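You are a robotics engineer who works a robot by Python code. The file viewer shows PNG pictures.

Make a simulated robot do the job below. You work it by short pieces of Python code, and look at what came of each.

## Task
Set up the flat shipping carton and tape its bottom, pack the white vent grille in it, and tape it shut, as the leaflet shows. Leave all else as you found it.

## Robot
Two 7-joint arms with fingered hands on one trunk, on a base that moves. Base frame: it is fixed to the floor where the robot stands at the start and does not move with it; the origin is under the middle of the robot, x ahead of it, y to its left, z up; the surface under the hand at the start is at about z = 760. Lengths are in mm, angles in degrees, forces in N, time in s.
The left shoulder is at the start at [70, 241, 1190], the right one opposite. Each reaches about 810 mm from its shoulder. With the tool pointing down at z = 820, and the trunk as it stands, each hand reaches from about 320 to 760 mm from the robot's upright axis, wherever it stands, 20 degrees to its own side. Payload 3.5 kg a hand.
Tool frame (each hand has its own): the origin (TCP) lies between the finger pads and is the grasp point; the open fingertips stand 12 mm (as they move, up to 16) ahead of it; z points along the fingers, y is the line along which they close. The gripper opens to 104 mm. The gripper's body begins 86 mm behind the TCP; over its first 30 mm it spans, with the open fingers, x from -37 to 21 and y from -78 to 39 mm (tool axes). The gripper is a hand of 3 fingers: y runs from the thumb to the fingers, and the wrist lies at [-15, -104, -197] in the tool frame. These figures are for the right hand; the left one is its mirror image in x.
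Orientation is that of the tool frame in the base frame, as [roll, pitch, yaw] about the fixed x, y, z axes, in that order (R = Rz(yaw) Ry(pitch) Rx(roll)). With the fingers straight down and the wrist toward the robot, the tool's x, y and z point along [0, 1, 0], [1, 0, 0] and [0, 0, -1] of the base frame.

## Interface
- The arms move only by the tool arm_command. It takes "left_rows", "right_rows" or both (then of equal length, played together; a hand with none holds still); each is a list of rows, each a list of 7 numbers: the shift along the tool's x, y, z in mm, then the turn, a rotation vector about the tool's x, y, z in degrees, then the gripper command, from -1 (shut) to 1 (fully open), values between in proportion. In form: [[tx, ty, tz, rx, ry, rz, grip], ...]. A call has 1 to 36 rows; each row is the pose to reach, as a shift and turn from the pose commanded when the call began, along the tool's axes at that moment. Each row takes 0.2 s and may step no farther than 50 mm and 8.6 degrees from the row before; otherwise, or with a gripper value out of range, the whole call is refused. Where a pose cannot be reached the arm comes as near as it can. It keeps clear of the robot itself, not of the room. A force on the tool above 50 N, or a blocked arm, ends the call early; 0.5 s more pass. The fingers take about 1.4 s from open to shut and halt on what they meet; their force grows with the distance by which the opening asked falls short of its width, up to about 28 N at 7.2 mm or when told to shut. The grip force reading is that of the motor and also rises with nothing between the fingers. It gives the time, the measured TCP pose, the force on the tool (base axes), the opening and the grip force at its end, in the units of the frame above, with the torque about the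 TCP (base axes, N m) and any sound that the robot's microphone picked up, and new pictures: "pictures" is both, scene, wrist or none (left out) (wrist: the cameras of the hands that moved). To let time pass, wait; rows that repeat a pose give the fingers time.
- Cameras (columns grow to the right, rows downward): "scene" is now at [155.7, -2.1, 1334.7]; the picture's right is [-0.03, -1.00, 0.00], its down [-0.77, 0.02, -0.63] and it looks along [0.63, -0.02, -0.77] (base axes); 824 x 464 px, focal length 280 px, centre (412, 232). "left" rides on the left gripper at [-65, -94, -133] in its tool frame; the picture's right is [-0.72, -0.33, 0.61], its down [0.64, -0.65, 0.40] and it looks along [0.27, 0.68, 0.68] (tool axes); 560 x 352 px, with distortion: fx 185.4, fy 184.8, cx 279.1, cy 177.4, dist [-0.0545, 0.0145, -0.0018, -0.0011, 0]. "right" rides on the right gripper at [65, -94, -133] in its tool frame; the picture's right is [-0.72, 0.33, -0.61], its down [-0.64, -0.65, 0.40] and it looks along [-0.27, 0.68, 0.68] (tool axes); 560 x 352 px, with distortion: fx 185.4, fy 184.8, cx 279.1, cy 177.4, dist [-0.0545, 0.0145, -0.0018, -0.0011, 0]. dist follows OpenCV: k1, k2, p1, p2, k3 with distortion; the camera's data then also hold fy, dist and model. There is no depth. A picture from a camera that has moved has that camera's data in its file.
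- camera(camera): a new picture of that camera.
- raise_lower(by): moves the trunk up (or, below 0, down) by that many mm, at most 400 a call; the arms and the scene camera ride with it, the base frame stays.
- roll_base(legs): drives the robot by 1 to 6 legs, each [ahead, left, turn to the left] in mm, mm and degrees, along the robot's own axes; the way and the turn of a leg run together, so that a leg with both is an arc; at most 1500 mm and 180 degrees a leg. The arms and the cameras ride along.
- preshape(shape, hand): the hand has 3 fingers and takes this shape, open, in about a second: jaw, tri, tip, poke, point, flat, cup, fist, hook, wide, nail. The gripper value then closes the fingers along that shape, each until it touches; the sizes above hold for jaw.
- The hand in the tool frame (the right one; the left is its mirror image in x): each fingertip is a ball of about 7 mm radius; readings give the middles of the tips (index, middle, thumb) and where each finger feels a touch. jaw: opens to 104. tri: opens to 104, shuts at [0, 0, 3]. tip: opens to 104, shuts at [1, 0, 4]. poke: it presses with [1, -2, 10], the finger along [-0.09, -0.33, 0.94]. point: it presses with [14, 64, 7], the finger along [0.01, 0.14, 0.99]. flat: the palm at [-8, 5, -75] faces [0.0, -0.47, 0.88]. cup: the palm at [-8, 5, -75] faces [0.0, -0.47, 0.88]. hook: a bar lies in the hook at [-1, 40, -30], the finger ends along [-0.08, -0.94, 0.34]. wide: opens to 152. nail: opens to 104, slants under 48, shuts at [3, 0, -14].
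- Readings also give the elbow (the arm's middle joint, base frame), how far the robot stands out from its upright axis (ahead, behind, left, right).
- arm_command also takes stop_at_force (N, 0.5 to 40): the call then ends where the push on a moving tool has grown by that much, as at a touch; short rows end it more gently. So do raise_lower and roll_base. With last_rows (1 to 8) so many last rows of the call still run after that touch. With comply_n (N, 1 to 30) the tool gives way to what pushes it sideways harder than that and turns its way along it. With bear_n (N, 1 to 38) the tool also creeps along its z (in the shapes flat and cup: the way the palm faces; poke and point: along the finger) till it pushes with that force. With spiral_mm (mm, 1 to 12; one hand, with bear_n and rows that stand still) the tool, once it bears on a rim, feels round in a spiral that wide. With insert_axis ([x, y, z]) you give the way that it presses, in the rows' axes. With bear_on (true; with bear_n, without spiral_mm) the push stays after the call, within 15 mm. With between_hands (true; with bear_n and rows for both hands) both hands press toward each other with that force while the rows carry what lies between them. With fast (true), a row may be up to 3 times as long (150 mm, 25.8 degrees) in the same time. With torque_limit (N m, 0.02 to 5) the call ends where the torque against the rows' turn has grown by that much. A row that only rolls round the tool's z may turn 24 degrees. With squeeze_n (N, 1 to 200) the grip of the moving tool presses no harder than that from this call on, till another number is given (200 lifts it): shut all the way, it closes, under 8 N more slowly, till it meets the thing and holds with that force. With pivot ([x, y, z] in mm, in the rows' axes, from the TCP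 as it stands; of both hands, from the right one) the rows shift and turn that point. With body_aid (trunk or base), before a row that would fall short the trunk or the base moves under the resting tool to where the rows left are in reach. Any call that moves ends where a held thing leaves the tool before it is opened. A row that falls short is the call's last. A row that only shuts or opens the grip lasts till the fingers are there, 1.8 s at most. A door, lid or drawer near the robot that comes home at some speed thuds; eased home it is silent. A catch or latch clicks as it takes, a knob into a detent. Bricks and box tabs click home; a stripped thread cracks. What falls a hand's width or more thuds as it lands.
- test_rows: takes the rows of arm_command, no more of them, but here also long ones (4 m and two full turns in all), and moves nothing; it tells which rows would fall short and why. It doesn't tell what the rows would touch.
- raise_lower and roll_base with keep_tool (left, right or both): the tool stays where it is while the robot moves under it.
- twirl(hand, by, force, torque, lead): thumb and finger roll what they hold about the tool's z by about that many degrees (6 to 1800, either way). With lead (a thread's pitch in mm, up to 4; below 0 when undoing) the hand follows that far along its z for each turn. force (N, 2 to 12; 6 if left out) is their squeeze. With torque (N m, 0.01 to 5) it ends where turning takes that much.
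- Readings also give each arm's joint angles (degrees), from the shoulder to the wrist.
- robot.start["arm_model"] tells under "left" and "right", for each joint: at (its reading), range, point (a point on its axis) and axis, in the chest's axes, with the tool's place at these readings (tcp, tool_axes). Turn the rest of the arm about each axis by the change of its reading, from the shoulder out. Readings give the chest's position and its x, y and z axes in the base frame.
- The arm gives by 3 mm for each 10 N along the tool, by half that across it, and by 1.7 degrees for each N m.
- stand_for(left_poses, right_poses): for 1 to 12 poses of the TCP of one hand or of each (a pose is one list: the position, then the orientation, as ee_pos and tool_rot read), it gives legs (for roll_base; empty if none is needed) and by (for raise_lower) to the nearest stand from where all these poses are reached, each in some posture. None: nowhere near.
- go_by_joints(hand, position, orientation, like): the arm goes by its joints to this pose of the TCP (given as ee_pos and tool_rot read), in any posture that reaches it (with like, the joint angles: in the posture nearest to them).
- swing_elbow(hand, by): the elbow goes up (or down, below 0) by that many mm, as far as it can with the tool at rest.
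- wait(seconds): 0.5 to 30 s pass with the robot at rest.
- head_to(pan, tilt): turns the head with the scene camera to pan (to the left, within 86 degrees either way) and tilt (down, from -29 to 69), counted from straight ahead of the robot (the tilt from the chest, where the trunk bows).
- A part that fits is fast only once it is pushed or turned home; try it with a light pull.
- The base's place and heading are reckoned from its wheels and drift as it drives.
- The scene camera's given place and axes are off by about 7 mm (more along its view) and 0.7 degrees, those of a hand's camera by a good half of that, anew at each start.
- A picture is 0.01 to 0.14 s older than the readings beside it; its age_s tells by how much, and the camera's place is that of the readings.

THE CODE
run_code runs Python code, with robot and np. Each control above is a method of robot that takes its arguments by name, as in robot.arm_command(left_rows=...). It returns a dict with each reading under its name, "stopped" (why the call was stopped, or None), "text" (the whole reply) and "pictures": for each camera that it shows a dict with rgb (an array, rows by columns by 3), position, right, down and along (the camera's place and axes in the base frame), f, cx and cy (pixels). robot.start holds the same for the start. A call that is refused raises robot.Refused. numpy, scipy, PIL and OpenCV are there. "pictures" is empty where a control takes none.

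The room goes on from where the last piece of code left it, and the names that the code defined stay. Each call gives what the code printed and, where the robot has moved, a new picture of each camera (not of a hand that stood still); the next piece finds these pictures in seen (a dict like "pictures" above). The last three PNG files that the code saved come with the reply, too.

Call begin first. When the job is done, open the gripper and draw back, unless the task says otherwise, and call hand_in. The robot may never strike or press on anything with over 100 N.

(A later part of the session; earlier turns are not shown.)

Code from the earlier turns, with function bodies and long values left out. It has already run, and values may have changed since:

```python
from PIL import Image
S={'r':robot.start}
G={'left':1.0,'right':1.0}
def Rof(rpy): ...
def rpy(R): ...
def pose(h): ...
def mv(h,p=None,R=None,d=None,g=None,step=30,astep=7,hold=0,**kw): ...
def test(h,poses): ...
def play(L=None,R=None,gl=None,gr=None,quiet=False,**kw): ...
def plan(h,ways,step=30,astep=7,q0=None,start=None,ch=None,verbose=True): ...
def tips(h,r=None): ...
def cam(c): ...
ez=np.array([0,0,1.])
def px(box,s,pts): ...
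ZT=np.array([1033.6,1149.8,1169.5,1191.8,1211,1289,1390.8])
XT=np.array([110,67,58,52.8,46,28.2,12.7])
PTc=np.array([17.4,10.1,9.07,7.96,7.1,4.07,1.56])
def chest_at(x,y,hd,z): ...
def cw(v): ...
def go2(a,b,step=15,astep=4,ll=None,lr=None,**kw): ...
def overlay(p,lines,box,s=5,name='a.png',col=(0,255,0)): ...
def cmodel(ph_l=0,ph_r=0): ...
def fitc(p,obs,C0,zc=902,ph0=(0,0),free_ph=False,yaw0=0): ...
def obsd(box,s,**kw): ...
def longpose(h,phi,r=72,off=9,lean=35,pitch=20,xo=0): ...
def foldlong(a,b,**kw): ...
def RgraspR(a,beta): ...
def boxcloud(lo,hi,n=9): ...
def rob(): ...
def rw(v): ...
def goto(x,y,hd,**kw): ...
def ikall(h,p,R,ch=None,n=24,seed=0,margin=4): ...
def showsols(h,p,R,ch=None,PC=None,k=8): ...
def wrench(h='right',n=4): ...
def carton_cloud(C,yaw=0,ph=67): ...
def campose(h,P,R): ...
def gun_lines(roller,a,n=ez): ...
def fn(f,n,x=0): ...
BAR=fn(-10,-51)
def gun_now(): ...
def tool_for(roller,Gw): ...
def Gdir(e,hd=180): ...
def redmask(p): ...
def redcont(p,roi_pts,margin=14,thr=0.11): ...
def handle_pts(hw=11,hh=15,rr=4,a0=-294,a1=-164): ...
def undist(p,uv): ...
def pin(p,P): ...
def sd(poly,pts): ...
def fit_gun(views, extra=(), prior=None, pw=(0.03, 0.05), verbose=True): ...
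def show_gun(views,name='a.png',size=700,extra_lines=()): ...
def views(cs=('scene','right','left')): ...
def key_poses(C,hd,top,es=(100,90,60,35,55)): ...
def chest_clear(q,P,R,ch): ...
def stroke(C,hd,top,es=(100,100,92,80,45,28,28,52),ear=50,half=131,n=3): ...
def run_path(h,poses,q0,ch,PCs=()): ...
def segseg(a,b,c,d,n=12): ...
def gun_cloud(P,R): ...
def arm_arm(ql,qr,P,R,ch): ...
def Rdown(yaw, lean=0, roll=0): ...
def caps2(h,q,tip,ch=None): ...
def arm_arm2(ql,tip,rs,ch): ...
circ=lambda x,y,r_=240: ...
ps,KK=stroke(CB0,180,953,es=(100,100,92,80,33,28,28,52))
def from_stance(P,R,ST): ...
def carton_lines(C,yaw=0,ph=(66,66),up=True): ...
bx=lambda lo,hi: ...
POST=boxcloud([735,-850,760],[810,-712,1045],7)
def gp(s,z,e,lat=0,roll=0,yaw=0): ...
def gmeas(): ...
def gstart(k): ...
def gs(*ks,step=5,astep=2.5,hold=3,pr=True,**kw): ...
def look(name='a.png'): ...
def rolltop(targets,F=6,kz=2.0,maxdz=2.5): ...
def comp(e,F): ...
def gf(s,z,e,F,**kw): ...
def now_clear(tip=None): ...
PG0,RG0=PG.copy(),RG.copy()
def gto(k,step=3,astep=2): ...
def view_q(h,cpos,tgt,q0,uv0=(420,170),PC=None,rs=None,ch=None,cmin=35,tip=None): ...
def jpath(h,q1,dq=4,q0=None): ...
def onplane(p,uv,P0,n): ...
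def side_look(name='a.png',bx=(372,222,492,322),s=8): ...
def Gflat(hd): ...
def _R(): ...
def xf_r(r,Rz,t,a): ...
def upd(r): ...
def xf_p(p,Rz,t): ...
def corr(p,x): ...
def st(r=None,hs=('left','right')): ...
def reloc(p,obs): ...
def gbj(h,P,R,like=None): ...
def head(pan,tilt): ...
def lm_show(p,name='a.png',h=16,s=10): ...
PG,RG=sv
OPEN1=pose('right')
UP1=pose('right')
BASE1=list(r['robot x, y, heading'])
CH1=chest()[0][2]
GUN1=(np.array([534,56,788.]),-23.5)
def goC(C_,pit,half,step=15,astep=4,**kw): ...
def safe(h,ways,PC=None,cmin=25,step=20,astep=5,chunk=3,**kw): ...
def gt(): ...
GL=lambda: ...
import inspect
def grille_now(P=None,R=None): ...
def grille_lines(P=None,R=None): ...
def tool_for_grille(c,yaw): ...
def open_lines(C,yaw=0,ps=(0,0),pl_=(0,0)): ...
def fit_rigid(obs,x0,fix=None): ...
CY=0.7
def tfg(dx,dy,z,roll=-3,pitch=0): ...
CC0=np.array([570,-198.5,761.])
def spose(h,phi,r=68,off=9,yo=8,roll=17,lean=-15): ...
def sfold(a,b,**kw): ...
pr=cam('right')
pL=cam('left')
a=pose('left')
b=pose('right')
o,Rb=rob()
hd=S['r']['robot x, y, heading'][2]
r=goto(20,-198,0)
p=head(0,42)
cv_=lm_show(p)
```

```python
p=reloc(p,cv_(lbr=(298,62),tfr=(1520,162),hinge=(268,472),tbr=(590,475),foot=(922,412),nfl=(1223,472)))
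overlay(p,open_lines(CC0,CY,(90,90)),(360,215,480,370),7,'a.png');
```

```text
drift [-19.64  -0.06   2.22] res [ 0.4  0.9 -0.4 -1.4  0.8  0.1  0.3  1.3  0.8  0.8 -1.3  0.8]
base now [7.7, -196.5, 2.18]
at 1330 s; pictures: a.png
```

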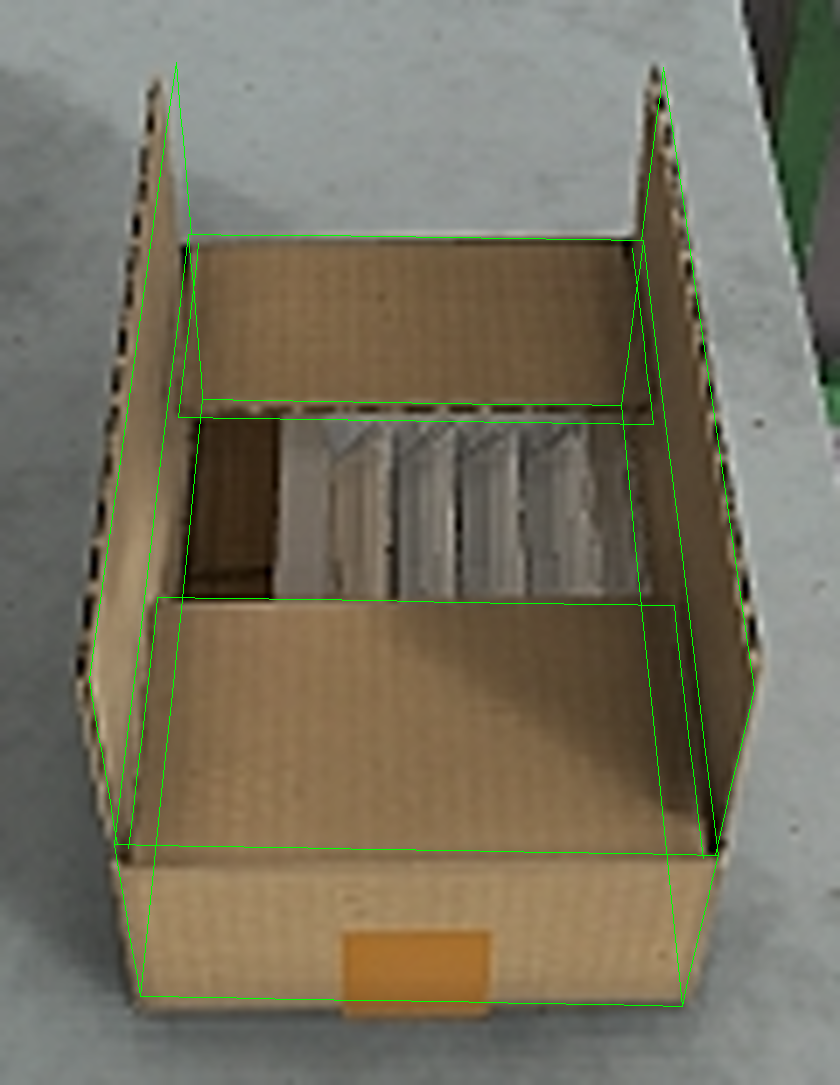

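```python
b_=(360,215,480,370)
ob=(p,[[-130,91,100],[-130,-91,100],[130,91,100],[130,-91,100],[-130,91,0],[-130,-91,0]],px(b_,7,[(112,860),(722,856),(181,241),(643,240),(134,1010),(688,1005)]))
xc=fit_rigid([ob],np.r_[570,-198,761,0,0,0],{2:761,3:0,4:0})
CB=np.array([xc[0],xc[1],812.]);Rc=Rof([0,0,xc[5]])
for h in ('left','right'):
    r=upd(robot.preshape(shape='flat',hand=h));G[h]=1
for h in ('left','right'):
    P,R=pose(h);print(((tips(h)-P)@R).round(1).tolist())
    P,R=longpose(h,-20)
    plan(h,[(P+[0,0,50],R),(P,R),longpose(h,45),longpose(h,88)])
```

```text
[ 568.1 -197.6  761.    -0.     0.     1.5] res 1.06
[[-11.7, 95.8, -23.8], [10.9, 105.8, -20.2], [-41.0, 56.8, -46.5]]
  [ 547.  -82. 1084.] q [ 48.  42. -41.  95.  98. -54. 116.] err 0.0 leaflet (203, 'wr')
  [ 547.  -82. 1034.] q [ 43.  40. -41.  91.  99. -51. 109.] err 0.0 leaflet (187, 'cam')
  [ 549. -159. 1027.] q [ 46.  32. -48.  91.  88. -46. 119.] err 0.0 leaflet (187, 'cam')
  [ 549. -186.  981.] q [ 43.  26. -50.  84.  86. -42. 113.] err 0.0 leaflet (187, 'cam')
[[10.8, 92.3, -20.5], [-10.9, 105.0, -17.0], [45.1, 54.2, -45.4]]
  [ 552. -314. 1085.] q [ 48.  49. -43.  96. 106. -52. 112.] err 0.0 leaflet (518, 'fing')
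  [ 552. -314. 1035.] q [ 43.  47. -43.  91. 107. -50. 104.] err 0.0 leaflet (517, 'fing')
  [ 550. -237. 1028.] q [ 47.  39. -50.  93.  95. -43. 115.] err 0.0 leaflet (441, 'fing')
  [ 550. -210.  982.] q [ 44.  34. -52.  87.  93. -40. 111.] err 0.0 leaflet (414, 'fing')
at 1332 s; pictures: scene, right, left
```

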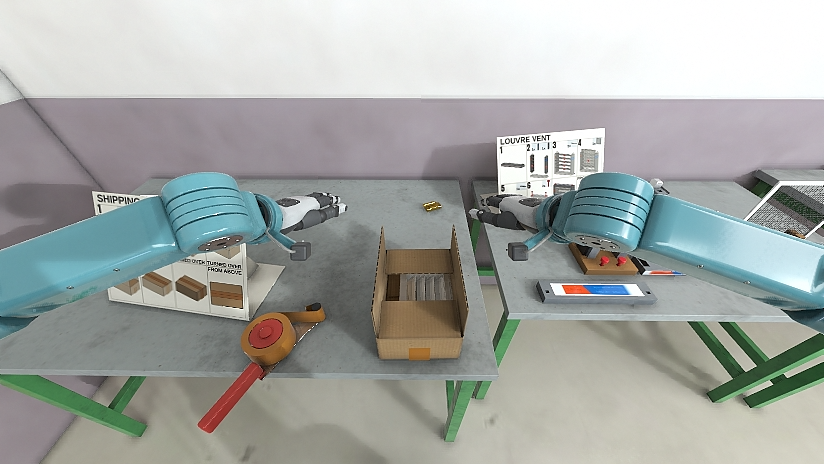

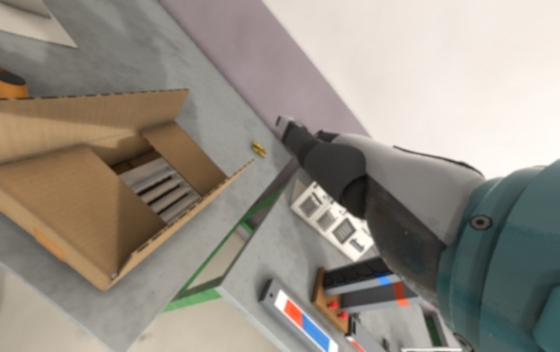

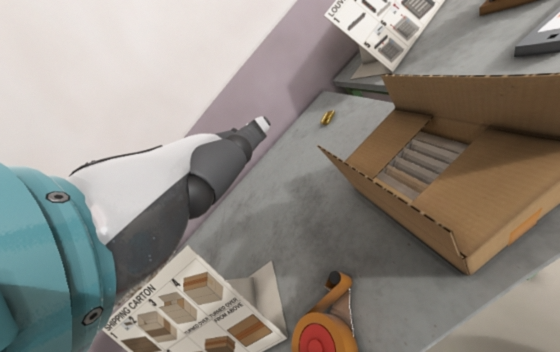

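```python
a=longpose('left',-22);b=longpose('right',-22)
r=go2((a[0]+[0,10,70],a[1]),(b[0]+[0,-10,70],b[1]),step=25,astep=6,quiet=False)
r=go2(a,b,step=15,quiet=False)
for a_,b_ in ((-22,-5),(-5,10),(10,25),(25,45)):
    r=foldlong(a_,b_);print(b_,r['left_force'],r['right_force'])
    if r['stopped'] or r['off']: break
```

```text
L [548.8, -69.6, 1100.8] [-81.3, 16.2, -167.02] F [-0.6, -0.07, 0.3] T [-0.01, -0.01, 0.02] w 0.0 gf 0.1 q [47, 41, -35, 95, 97, -59, 117] touch None
R [552.1, -326.9, 1103.4] [-81.3, -16.1, -10.32] F [-0.16, -0.32, -0.1] T [-0.02, -0.03, 0.02] w 96.1 gf 0.1 q [46, 49, -36, 96, 104, -57, 113] touch None
L [547.5, -80.1, 1035.0] [-81.3, 16.3, -166.52] F [0.48, -0.65, 0.3] T [-0.01, 0.01, 0.0] w 0.0 gf 0.0 q [40, 38, -36, 91, 95, -55, 109] touch None
R [551.3, -317.0, 1034.6] [-81.5, -16.1, -10.12] F [-0.39, -0.15, 0.1] T [-0.01, -0.0, -0.01] w 96.1 gf 0.1 q [40, 45, -38, 91, 103, -53, 105] touch None
-5 [0.64, -0.33, 0.6] [-0.29, -0.94, -0.5]
10 [-0.65, 2.94, -1.0] [-0.11, -3.34, 1.3]
25 [-3.0, 6.59, -0.5] [0.8, -5.85, -0.7]
45 [0.08, 5.25, 3.1] [0.01, -6.85, 2.1]
at 1345 s; pictures: scene, right, left
```

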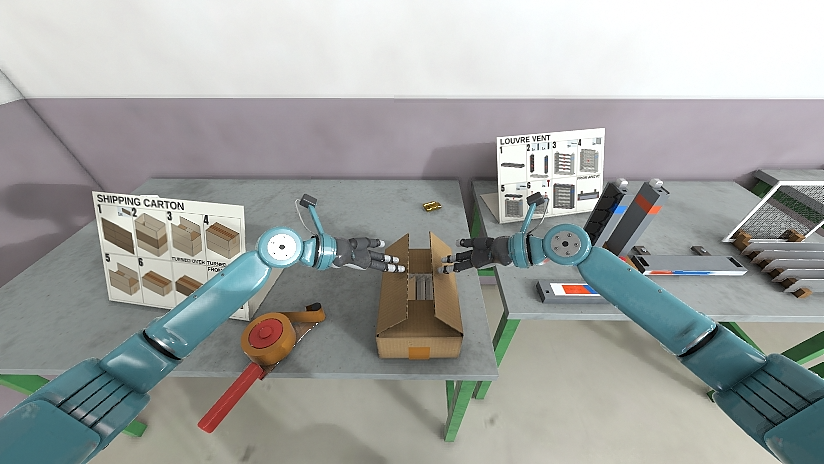

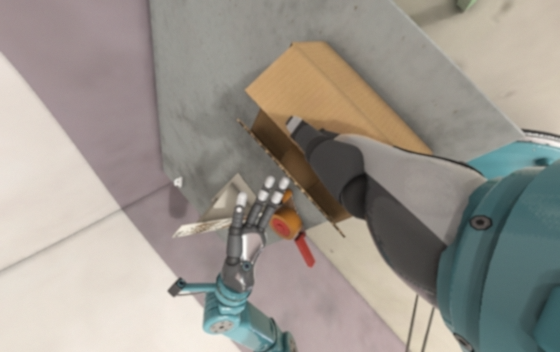

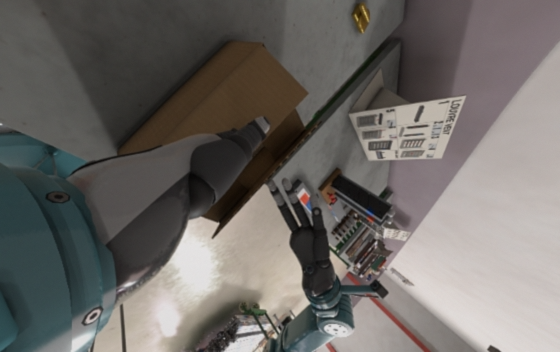

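```python
for a_,b_ in ((45,65),(65,80),(80,88),(88,92),(92,96),(96,100)):
    r=foldlong(a_,b_);print(b_,r['left_force'],r['right_force'])
    if r['stopped'] or r['off'] or max(r['left_force'][2],r['right_force'][2])>11: break
p=cam('scene');overlay(p,open_lines(CB,1.5,(90,90),(90,90)),(340,215,500,370),6,'a.png');
```

```text
65 [1.44, 0.57, 4.1] [0.78, -3.13, 3.8]
80 [0.44, 0.56, 4.7] [0.05, -1.3, 3.9]
88 [-1.39, 1.55, 5.1] [-1.13, 1.07, 4.9]
92 [-2.25, 1.95, 8.1] [-1.3, -0.05, 7.9]
96 [-2.75, 4.51, 14.4] [-2.16, -3.88, 12.4]
at 1352 s; pictures: scene, right, left, a.png
```

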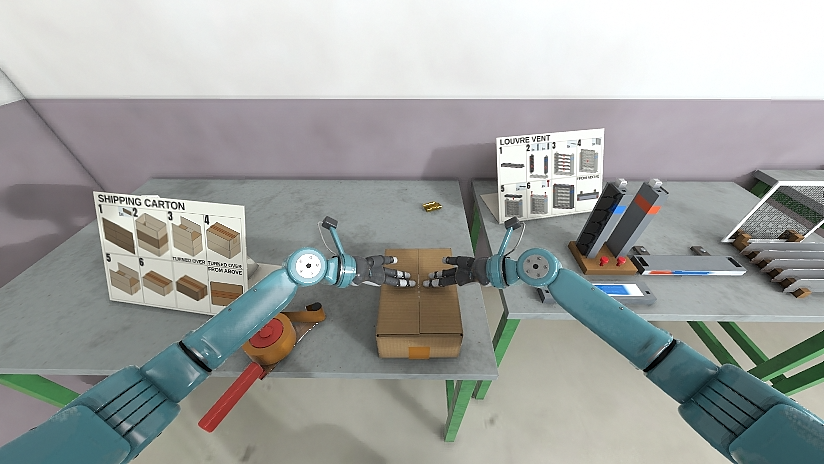

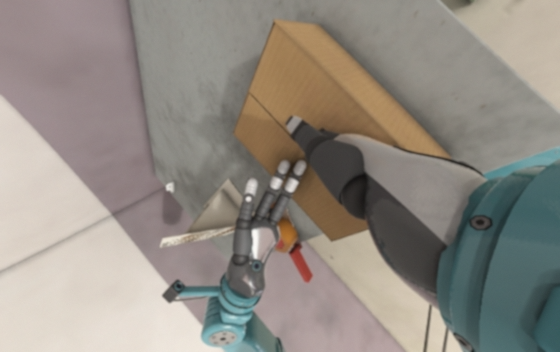

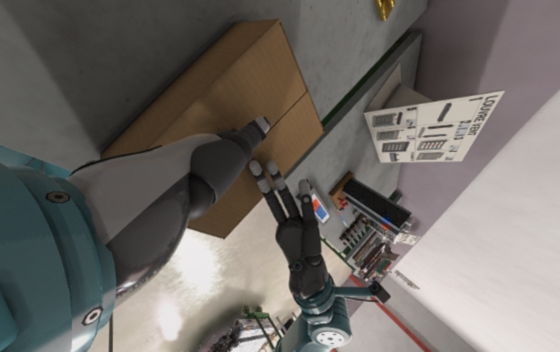

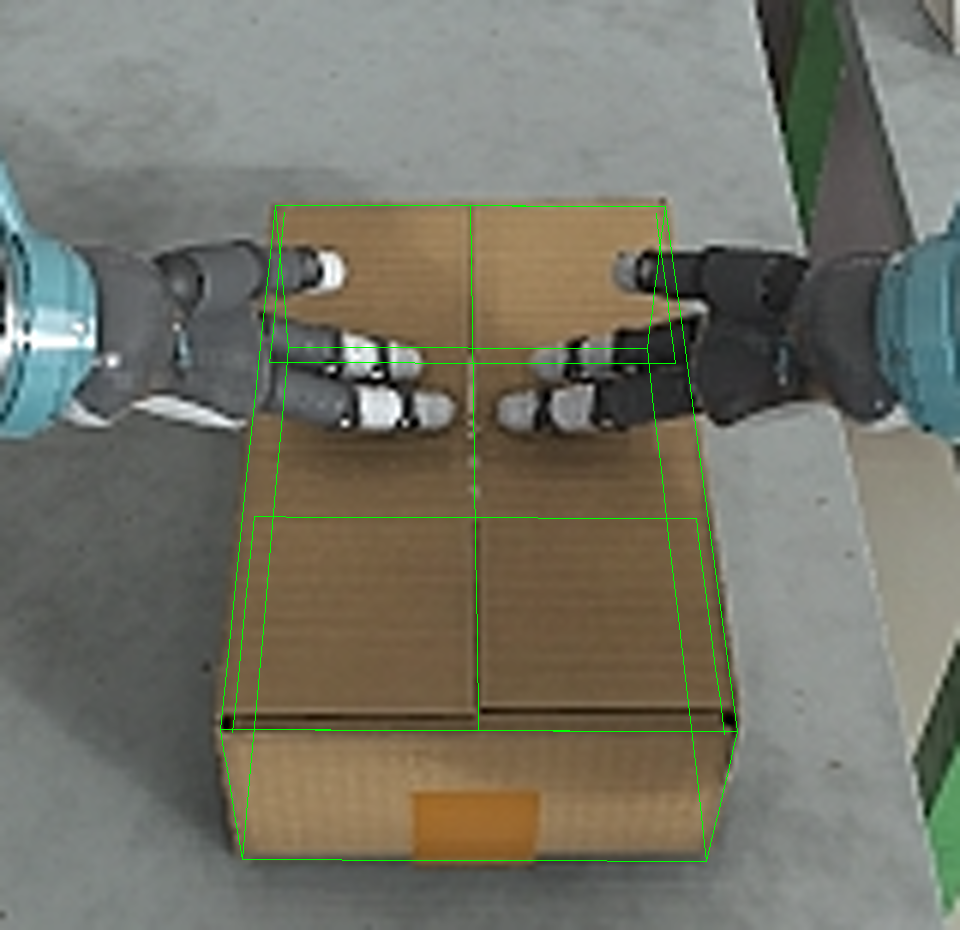

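```python
r=upd(robot.wait(seconds=3))
r=foldlong(96,55);print(r['left_force'],r['right_force'])
a=pose('left');b=pose('right')
r=go2((a[0]+[0,50,60],a[1]),(b[0]+[0,-50,60],b[1]),step=20)
p=cam('scene');overlay(p,open_lines(CB,1.5,(90,90),(68,68)),(340,215,500,370),6,'a.png');
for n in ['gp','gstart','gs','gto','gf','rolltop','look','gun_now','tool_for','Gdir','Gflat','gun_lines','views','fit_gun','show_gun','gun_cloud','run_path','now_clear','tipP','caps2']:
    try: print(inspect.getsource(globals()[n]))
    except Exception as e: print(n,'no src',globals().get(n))
```

```text
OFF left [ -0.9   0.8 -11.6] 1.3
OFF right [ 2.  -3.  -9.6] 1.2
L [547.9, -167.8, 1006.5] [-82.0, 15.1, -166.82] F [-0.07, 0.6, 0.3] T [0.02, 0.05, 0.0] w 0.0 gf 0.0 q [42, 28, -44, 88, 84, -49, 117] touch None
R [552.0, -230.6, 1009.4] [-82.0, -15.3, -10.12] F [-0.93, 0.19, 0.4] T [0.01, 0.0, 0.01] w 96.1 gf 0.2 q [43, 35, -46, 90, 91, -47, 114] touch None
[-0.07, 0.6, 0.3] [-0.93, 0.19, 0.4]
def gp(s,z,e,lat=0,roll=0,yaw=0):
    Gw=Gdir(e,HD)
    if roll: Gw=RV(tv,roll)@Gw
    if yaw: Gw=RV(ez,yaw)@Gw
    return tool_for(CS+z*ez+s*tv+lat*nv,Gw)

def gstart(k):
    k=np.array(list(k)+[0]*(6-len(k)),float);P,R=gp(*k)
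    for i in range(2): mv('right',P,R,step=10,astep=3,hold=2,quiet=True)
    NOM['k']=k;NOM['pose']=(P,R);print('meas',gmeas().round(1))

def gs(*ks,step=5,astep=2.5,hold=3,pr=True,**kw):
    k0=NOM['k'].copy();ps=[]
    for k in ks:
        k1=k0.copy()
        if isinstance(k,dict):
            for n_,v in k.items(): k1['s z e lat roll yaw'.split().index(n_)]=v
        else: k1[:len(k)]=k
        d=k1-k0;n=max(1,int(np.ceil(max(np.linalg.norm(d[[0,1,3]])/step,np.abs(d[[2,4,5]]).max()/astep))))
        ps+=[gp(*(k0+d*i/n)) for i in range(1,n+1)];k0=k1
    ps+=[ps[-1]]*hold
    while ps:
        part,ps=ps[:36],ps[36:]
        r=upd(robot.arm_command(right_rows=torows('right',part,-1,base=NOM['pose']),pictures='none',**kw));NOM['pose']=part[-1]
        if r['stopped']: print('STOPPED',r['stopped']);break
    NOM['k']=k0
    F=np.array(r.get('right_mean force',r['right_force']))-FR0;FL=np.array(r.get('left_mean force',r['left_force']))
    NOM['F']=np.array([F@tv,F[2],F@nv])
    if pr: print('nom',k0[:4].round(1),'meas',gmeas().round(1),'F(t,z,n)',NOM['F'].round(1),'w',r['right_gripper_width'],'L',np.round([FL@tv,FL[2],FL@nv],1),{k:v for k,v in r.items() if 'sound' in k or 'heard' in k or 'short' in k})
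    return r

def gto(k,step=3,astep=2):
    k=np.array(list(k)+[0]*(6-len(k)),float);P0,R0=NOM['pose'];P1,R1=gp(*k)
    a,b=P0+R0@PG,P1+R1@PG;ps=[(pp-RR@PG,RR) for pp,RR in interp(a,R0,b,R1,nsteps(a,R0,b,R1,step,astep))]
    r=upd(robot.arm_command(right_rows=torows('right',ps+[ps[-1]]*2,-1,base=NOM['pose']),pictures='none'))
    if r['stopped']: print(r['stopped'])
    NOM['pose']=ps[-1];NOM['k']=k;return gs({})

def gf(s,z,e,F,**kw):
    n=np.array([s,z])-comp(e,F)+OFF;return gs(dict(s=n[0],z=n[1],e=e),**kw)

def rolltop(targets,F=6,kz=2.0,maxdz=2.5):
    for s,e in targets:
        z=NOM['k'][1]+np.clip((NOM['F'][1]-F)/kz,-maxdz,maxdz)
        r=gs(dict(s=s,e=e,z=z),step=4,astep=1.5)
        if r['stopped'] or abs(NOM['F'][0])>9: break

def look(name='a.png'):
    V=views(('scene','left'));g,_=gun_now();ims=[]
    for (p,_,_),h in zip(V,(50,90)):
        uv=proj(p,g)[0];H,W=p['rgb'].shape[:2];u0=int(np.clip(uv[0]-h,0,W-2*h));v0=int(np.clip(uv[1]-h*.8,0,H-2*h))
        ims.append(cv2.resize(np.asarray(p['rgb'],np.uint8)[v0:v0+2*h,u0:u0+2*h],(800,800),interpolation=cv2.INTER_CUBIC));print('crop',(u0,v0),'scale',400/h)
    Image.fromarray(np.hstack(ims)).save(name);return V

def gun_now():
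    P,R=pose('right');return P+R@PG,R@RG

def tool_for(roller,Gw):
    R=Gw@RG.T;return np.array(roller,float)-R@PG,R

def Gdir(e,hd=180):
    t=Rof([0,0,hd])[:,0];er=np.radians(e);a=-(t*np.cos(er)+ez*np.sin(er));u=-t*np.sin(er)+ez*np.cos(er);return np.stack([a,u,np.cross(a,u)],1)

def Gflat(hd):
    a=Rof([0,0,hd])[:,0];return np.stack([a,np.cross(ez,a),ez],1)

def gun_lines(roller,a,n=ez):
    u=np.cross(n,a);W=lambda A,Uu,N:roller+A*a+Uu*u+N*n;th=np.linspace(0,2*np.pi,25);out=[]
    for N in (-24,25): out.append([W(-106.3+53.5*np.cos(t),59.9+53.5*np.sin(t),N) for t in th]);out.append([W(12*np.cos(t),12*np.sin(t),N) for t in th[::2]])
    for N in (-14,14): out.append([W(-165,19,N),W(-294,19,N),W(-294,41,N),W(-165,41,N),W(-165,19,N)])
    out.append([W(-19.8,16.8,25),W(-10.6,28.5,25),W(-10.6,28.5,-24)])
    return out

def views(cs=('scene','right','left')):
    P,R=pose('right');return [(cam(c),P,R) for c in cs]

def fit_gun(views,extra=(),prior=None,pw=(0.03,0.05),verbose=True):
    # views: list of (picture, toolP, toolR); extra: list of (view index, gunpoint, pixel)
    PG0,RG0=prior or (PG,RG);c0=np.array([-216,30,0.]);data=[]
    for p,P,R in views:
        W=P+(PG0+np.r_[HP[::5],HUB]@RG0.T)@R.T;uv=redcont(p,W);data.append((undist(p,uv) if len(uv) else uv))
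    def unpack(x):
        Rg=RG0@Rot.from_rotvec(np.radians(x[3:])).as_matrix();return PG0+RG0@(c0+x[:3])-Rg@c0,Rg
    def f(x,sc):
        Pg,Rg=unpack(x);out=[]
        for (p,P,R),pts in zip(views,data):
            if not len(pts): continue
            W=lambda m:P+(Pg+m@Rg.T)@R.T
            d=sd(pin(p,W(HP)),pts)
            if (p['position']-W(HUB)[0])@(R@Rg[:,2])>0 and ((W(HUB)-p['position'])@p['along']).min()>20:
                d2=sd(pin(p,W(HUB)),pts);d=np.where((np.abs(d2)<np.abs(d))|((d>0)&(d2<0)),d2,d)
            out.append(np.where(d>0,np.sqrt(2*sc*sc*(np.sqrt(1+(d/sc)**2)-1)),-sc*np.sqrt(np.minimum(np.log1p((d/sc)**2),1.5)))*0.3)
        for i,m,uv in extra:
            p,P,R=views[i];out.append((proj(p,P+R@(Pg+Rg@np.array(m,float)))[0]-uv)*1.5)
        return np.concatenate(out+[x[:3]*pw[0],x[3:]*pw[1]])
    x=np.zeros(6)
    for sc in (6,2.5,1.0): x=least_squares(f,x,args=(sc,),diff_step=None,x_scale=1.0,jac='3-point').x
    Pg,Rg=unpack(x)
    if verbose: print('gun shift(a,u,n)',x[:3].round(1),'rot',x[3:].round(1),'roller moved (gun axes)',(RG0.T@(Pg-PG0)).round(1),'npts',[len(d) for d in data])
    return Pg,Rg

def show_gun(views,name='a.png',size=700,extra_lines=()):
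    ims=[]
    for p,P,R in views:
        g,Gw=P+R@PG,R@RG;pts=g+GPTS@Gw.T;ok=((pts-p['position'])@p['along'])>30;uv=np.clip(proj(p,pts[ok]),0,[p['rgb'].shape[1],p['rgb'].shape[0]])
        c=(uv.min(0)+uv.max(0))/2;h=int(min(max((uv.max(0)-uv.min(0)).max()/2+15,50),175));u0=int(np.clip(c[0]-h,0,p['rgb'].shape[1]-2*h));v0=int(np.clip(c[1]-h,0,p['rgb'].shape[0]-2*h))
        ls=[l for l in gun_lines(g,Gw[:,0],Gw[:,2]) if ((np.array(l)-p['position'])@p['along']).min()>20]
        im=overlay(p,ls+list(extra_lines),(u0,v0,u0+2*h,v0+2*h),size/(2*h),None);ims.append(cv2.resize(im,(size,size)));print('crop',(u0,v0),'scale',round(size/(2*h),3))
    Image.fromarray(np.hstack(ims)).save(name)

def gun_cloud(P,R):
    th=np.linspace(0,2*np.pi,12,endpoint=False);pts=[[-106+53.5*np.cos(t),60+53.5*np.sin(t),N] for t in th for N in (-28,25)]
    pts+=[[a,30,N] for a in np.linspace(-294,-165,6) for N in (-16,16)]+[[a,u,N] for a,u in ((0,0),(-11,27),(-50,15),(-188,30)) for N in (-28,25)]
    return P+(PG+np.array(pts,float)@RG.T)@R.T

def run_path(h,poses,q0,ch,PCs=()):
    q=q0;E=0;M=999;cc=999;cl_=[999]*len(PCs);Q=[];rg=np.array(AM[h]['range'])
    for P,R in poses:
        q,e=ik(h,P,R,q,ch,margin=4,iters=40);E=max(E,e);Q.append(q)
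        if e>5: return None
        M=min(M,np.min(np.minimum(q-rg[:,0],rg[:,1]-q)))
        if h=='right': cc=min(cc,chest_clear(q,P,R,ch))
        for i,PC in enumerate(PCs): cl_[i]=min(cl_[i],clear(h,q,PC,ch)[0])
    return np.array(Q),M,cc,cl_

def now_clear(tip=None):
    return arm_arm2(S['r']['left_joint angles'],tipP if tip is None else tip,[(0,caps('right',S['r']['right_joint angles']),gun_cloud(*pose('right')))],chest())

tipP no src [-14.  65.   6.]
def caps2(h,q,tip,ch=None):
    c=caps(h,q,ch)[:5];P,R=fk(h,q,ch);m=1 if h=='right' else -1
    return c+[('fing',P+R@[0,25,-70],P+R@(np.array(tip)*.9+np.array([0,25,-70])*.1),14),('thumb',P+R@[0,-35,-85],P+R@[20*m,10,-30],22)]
at 1360 s; pictures: scene, right, left, a.png
```

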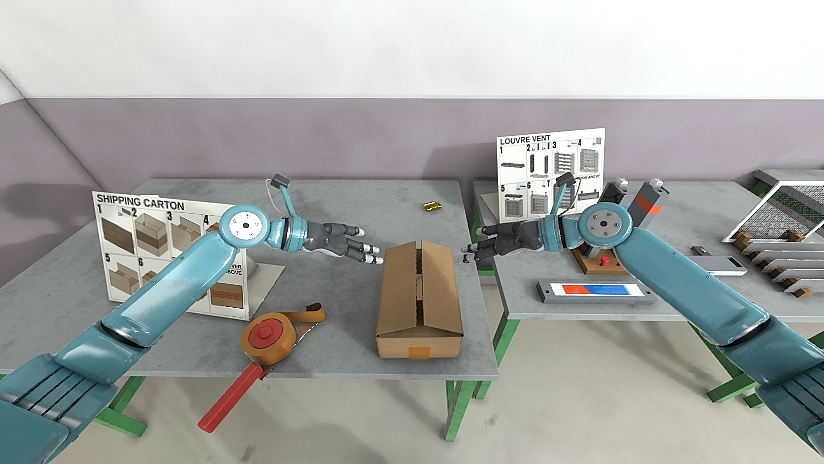

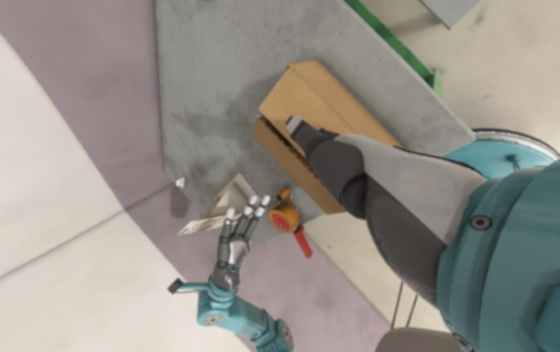

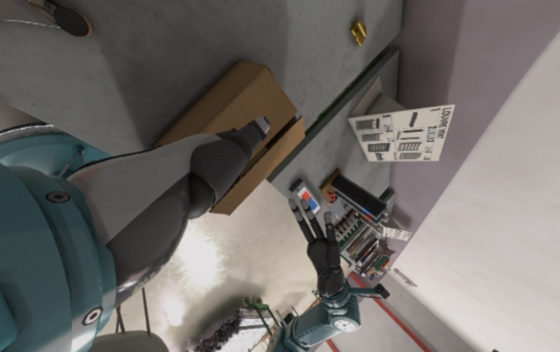

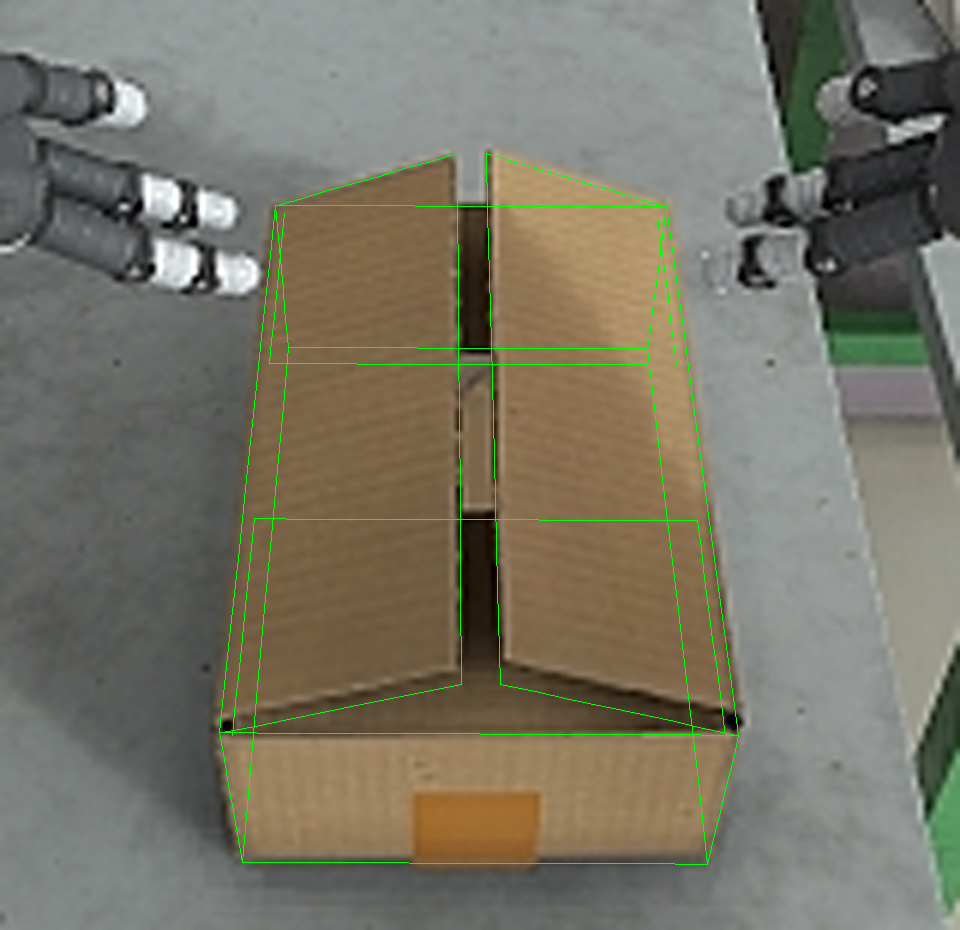

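```python
for n in ['BASE1','CH1','QUP1','GUN1','qH2','OFF','FR0','STA']: print(n,globals().get(n))
for n in ['UP1','OUT1','OPEN1','W1','W2']:
    v=globals().get(n)
    try: print(n,np.round(v[0],1),np.round(rpy(v[1]),1))
    except Exception as e: print(n,v)
print(PG.round(1),np.round(rpy(RG),1));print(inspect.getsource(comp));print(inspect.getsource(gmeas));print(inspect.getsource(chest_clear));print(ZT,XT,PTc)
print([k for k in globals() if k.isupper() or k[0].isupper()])
```

```text
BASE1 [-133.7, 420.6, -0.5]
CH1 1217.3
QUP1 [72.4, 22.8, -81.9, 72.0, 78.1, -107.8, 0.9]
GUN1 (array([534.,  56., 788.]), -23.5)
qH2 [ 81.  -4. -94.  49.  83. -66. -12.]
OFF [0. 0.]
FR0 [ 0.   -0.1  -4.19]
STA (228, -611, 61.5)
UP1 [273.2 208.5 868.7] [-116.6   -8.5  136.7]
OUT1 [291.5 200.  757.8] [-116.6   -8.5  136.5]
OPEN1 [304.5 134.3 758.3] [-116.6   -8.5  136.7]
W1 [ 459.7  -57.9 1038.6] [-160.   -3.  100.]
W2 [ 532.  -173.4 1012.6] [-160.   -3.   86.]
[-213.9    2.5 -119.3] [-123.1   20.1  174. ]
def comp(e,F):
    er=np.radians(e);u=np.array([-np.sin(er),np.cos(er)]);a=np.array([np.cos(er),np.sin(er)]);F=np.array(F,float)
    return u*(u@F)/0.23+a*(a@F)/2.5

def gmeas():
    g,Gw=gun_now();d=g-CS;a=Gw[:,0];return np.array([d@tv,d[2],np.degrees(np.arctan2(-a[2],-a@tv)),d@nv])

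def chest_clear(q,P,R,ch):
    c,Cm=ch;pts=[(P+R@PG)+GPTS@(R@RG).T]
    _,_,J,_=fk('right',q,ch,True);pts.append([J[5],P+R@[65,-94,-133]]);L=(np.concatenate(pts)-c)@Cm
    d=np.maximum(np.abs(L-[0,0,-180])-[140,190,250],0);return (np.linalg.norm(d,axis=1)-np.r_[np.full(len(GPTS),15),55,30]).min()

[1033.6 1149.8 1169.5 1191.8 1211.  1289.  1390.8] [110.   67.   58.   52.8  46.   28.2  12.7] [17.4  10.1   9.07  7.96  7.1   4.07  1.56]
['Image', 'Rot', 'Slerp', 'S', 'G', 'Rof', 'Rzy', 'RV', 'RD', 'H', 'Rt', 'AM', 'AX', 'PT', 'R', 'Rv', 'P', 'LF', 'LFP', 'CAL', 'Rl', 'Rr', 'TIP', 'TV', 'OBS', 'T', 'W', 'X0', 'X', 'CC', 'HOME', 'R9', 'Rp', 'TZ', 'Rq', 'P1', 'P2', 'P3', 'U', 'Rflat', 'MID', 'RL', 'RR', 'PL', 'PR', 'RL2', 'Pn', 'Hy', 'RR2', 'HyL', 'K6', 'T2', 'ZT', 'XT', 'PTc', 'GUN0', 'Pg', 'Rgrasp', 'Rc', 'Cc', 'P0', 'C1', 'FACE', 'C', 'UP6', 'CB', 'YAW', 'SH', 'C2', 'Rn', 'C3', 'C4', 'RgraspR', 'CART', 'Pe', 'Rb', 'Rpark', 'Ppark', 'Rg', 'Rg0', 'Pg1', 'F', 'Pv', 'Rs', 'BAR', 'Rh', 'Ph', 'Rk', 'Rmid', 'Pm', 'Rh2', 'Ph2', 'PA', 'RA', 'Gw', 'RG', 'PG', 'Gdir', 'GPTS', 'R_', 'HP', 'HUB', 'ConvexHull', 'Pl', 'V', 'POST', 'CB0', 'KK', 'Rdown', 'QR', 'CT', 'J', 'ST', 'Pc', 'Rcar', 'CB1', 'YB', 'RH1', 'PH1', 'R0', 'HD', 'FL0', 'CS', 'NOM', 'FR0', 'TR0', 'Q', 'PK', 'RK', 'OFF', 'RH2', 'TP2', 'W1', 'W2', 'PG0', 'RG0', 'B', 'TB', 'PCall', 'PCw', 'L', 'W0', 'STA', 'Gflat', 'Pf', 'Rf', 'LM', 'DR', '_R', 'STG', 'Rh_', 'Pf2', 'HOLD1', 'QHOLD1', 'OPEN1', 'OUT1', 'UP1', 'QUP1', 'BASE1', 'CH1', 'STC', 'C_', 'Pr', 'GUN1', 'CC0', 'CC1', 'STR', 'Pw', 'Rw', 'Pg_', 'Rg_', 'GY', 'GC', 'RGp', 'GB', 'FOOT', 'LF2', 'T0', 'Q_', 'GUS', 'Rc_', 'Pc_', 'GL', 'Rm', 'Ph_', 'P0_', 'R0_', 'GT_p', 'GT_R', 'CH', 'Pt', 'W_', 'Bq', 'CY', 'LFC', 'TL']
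at 1360 s; pictures: none, as the robot has not moved
```

```python
print(PG0.round(1),np.round(rpy(RG0),1),KK if len(KK)<30 else len(KK))
CS=np.array([568.1,-197.6,865.]);HD=181.5;tv=Rof([0,0,HD])[:,0];nv=np.cross(ez,tv)
KS=[(-160,40,100),(-160,-48,100),(-143,-48,100),(-143,0,100),(-125,13,95),(-70,12,90),(-12,12,90),(50,12,60),(110,12,30),(135,8,24),(143,-20,24),(143,-58,24),(143,-54,40),(143,-54,56)]
poses=[gp(*k) for k in KS]
for ST in [(228,-611,61.5),(240,-611,61.5),(240,-620,65),(228,-590,55)]:
  for cz in (1170,1200,1240,1280):
    ch=chest_at(*ST,cz);sols=ikall('right',*poses[1],ch,n=10);best=None
    for q,el,m in sols[::2]:
        o_=run_path('right',poses,q,ch,(POST,))
        if o_ and (best is None or min(o_[1],20)+min(o_[2],60)/3+min(o_[3][0],60)/3>min(best[1],20)+min(best[2],60)/3+min(best[3][0],60)/3): best=o_
    print(ST,cz,None if best is None else (round(best[1]),round(best[2]),best[3],best[0][[1,6,11,13]].round().astype(int).tolist()))
```

```text
[-212.4    7.2 -119. ] [-126.7   21.8  173.5] [[-173.    -50.    100.  ]
 [-143.    -50.    100.  ]
 [-143.    -25.    100.  ]
 [-143.      0.    100.  ]
 [-131.     12.     92.  ]
 [ -96.     12.     86.  ]
 [ -61.     12.     80.  ]
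 [ -22.6    12.     70.6 ]
 [  15.8    12.     61.2 ]
 [  54.2    12.     51.8 ]
 [  92.6    12.     42.4 ]
 [ 131.     12.     33.  ]
 [ 143.      0.     28.  ]
 [ 143.    -25.     28.  ]
 [ 143.    -50.     28.  ]
 [ 143.67  -50.     36.  ]
 [ 144.33  -50.     44.  ]
 [ 145.    -50.     52.  ]]
(228, -611, 61.5) 1170 (4, 35, [29], [[67, 50, -74, 67, 30, 44, 161], [49, 46, -49, 110, 39, 1, 128], [34, 1, -77, 101, -27, -42, 96], [33, 10, -62, 115, -11, -31, 110]])
(228, -611, 61.5) 1200 (4, 43, [110], [[86, 43, -121, 58, 67, 62, 147], [90, 50, -109, 105, 93, 36, 92], [65, -1, -110, 95, 150, 56, -37], [63, 17, -96, 110, 140, 43, -10]])
(228, -611, 61.5) 1240 None
(228, -611, 61.5) 1280 None
(240, -611, 61.5) 1170 None
(240, -611, 61.5) 1200 (4, 38, [107], [[86, 44, -120, 62, 68, 60, 144], [89, 49, -108, 107, 96, 36, 88], [63, -3, -109, 94, 150, 56, -39], [61, 15, -95, 109, 141, 43, -13]])
(240, -611, 61.5) 1240 (4, 47, [131], [[78, 36, -121, 47, 69, 66, 148], [84, 46, -110, 99, 90, 40, 93], [74, -13, -130, 85, 152, 62, -12], [78, 7, -121, 102, 134, 57, 17]])
(240, -611, 61.5) 1280 (11, 52, [156], [[65, 22, -123, 16, 70, 75, 161], [79, 41, -114, 91, 86, 46, 98], [63, -12, -129, 74, 144, 55, -11], [69, 7, -119, 93, 126, 53, 21]])
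(240, -620, 65) 1170 (4, 40, [28], [[59, 54, -65, 72, 27, 40, 161], [43, 46, -41, 113, 32, -2, 132], [36, 1, -77, 101, -29, -45, 100], [34, 11, -62, 116, -16, -34, 115]])
(240, -620, 65) 1200 (4, 49, [110], [[86, 48, -120, 64, 68, 60, 143], [88, 54, -108, 108, 97, 37, 87], [64, 0, -109, 95, 150, 58, -37], [62, 18, -96, 110, 140, 46, -11]])
(240, -620, 65) 1240 (4, 58, [134], [[78, 41, -120, 50, 69, 66, 146], [83, 50, -110, 101, 91, 41, 92], [73, -10, -129, 86, 152, 63, -13], [77, 11, -120, 103, 135, 59, 16]])
(240, -620, 65) 1280 (4, 64, [42], [[53, 30, -60, 28, 13, 64, 165], [34, 39, -47, 93, 17, 16, 139], [15, -7, -59, 75, -50, -15, 103], [19, 7, -54, 94, -25, -9, 115]])
(228, -590, 55) 1170 (4, 3, [29], [[72, 42, -82, 63, 31, 46, 162], [56, 42, -58, 108, 38, 3, 130], [36, -2, -82, 101, -26, -42, 97], [36, 8, -68, 114, -10, -31, 111]])
(228, -590, 55) 1200 (4, 12, [107], [[86, 34, -123, 53, 66, 63, 150], [90, 43, -110, 103, 91, 36, 96], [64, -5, -112, 95, 149, 54, -38], [62, 13, -97, 109, 140, 40, -12]])
(228, -590, 55) 1240 (6, 21, [131], [[77, 25, -124, 34, 67, 70, 156], [86, 39, -113, 95, 86, 41, 100], [74, -16, -133, 86, 150, 60, -11], [78, 4, -122, 101, 132, 55, 19]])
(228, -590, 55) 1280 None
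at 1360 s; pictures: none, as the robot has not moved
```

```python
a=pose('left');b=pose('right')
r=go2((a[0]+[0,30,50],a[1]),(b[0]+[0,-30,50],b[1]),step=20)
r=goto(-170,-198,0)
r=upd(robot.preshape(shape='jaw',hand='left'));r=upd(robot.preshape(shape='hook',hand='right'));G['left']=G['right']=1
o,Rb=rob();hd=S['r']['robot x, y, heading'][2]
r=mv('left',o+Rb@[420,300,1080],Rdown(hd-10,5),g=0.1,step=25,astep=6)
Pu,Ru=from_stance(UP1[0]+[0,0,110],UP1[1],BASE1)
print(Pu,S['r']['chest position']);s=showsols('right',Pu,Ru,k=6)
pl=plan('right',[(Pu,Ru)]);print(test('right',pl))
```

```text
base [-166.5, -199.7, -0.62] None chest [-134.7, -199.1, 1261.2]
L [257.3, 95.2, 1079.6] [175.0, 0.1, 79.28] F [0.05, -0.4, 0.2] T [0.01, 0.01, 0.01] w 56.2 gf 0.1 q [51, 80, -42, 136, 60, -67, 46] touch None
[ 239.75 -412.75  978.7 ] [-135.2, -199.4, 1261.2]
   q [  80.   25.  -85.   75.   87. -111.    3.] elbow [ 159. -541. 1187.] marg 4 (606, 'fore') 
   q [  80.   25.  -85.   75.   87. -111.    3.] elbow [ 159. -541. 1187.] marg 4 (606, 'fore') 
   q [  80.   25.  -86.   75.   87. -110.    3.] elbow [ 160. -541. 1189.] marg 5 (606, 'fore') 
   q [  82.   25.  -88.   75.   89. -109.    3.] elbow [ 161. -542. 1195.] marg 6 (606, 'fore') 
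   q [  96.   22. -112.   75.  106.  -95.    1.] elbow [ 172. -532. 1253.] marg 20 (606, 'fore') 
   q [ 111.   11. -143.   75.  132.  -77.   -9.] elbow [ 177. -482. 1321.] marg 4 (606, 'fore') 
  [ 240. -413.  979.] q [  79.   25.  -84.   75.   86. -111.    3.] err 0.3 leaflet (600, 'fing')
every row is in reach
right fingertips at the last pose, as now bent (base frame): [[252.0, -428.0, 958.0], [260.0, -443.0, 949.0], [248.0, -376.0, 963.0]]
at 1370 s; pictures: scene, right, left
```

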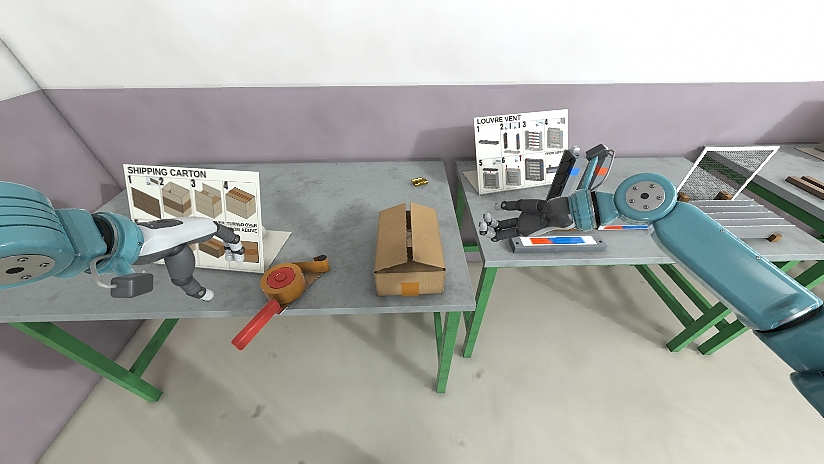

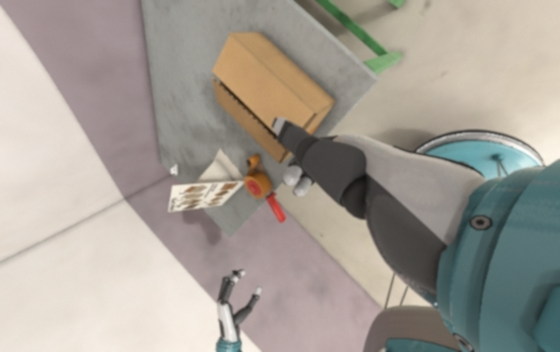

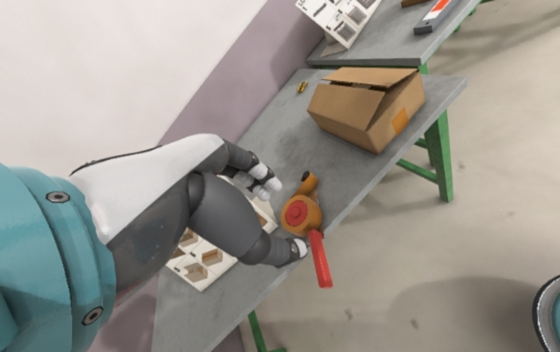

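```python
pl=plan('right',[(Pu-[0,0,20],Ru)],step=25,astep=6,verbose=False);r=play(R=pl);print(r['right_elbow'])
r=goto(-150,420,-0.5)
r=goto(*BASE1)
r=upd(robot.raise_lower(by=CH1-r['chest position'][2]));st(r)
p=head(-20,45);cv_=lm_show(p)
```

```text
R [238.5, -412.4, 957.2] [-116.6, -8.4, 136.78] F [0.41, -0.05, -0.6] T [-0.01, 0.01, 0.01] w 40.1 gf 0.0 q [82, 24, -92, 73, 90, -106, 2] touch None
[158.1, -539.7, 1190.3]
base [-156.6, 401.5, -0.42] None chest [-124.4, 405.1, 1261.4]
base [-134.5, 421.9, -0.22] None chest [-102.5, 422.3, 1261.9]
L [290.3, 717.9, 1034.8] [174.9, 0.0, 79.48] F [0.4, 0.05, 0.1] T [-0.01, 0.02, 0.02] w 56.2 gf 0.0 q [40, 80, -28, 138, 60, -69, 46] touch None
R [272.6, 209.7, 915.4] [-116.6, -8.4, 136.78] F [0.26, -0.47, 0.0] T [0.03, 0.0, 0.01] w 40.1 gf 0.0 q [73, 25, -75, 77, 78, -115, 3] touch None
at 1383 s; pictures: scene, right, left, a.png
```

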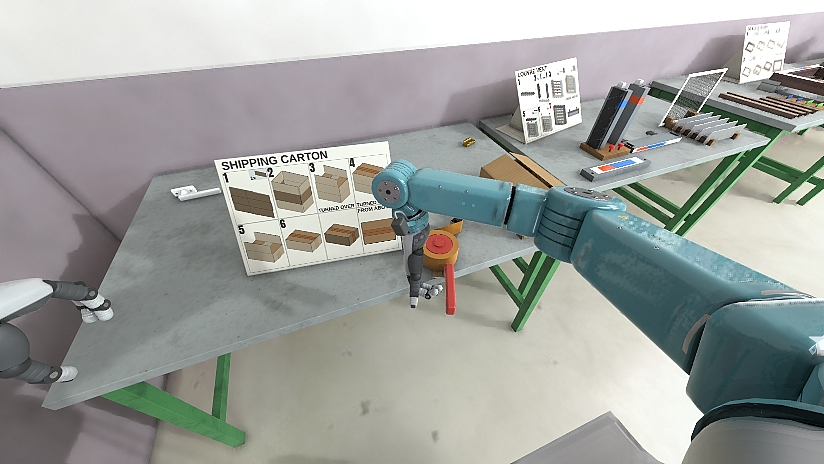

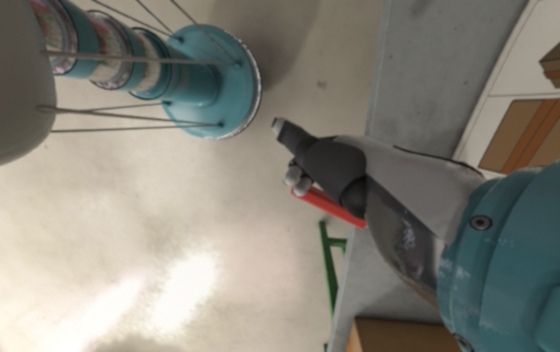

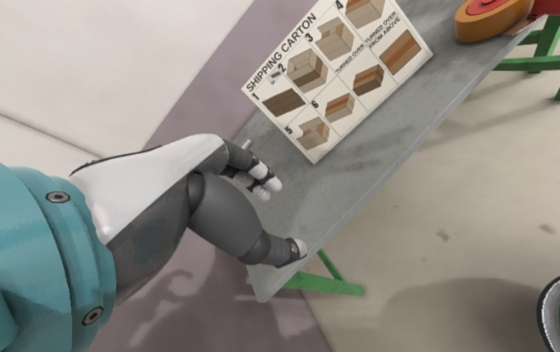

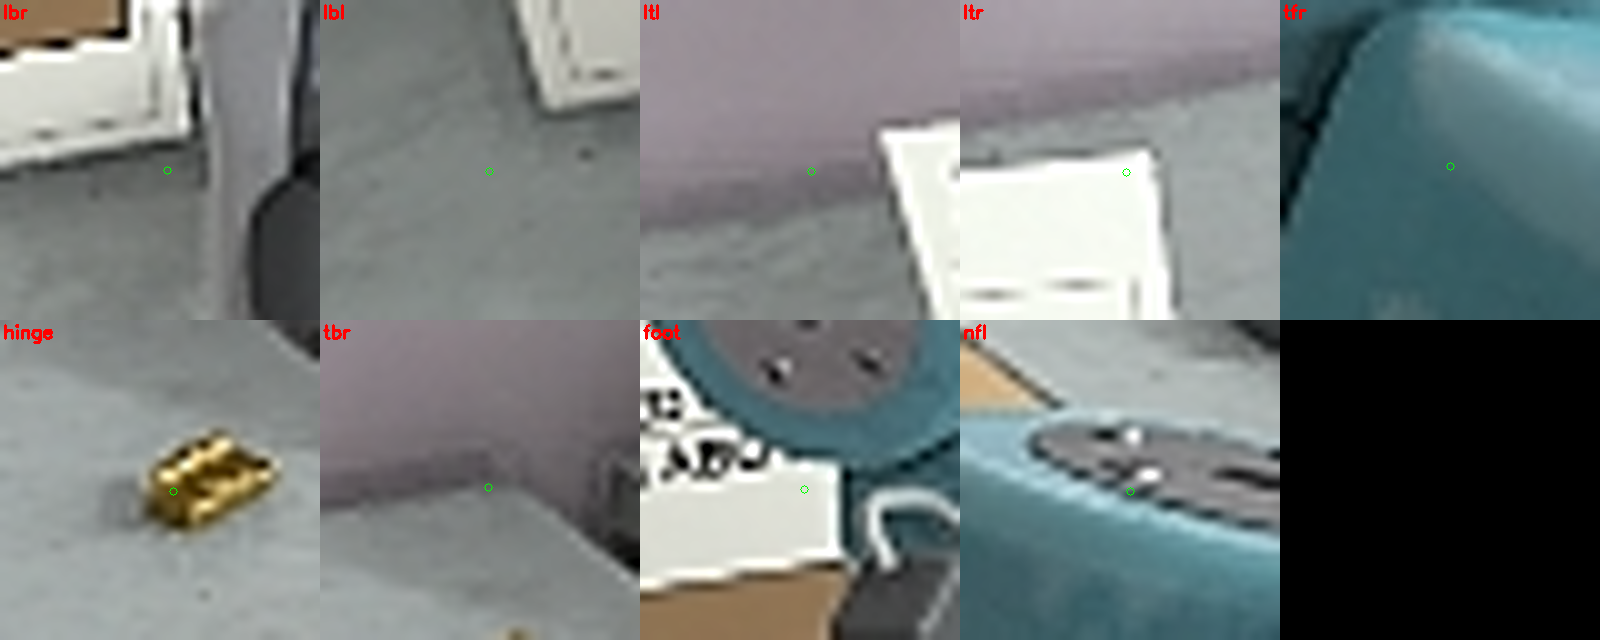

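```python
p=reloc(p,cv_(lbr=(190,135),lbl=(545,110),ltl=(880,130),ltr=(1148,152),hinge=(208,482),tbr=(505,480)))
a=Rof([0,0,GUN1[1]])[:,0]
pr=cam('right');pL=cam('left')
i1=overlay(p,gun_lines(GUN1[0],a),(385,205,495,325),7,None);i2=overlay(pr,gun_lines(GUN1[0],a)[4:6],(270,130,380,250),7,None)
Image.fromarray(np.hstack([i1,i2])).save('a.png');st(None,['right'])
P,R=OPEN1;print('gun in OPEN1 tool frame',(R.T@(GUN1[0]-P)).round(1),np.round(rpy(R.T@Gflat(GUN1[1])),1), 'BAR',BAR)
```

```text
drift [-8.95  4.9   0.6 ] res [-0.1 -0.2 -0.8  0.4 -0.1 -0.1  1.  -0.6 -1.  -0.2  0.9 -0.2]
base now [-147.8, 425.4, 0.38]
R [262.5, 218.4, 915.0] [-116.6, -8.4, 137.38] F [-0.65, 0.42, -0.6] T [0.01, -0.01, 0.01] w 40.1 gf 0.1 q [73, 25, -76, 77, 78, -115, 3] touch None
gun in OPEN1 tool frame [-213.9  -10.5 -117.5] [-118.4   21.4  178.3] BAR [  0.    15.14 -49.73]
at 1383 s; pictures: a.png
```

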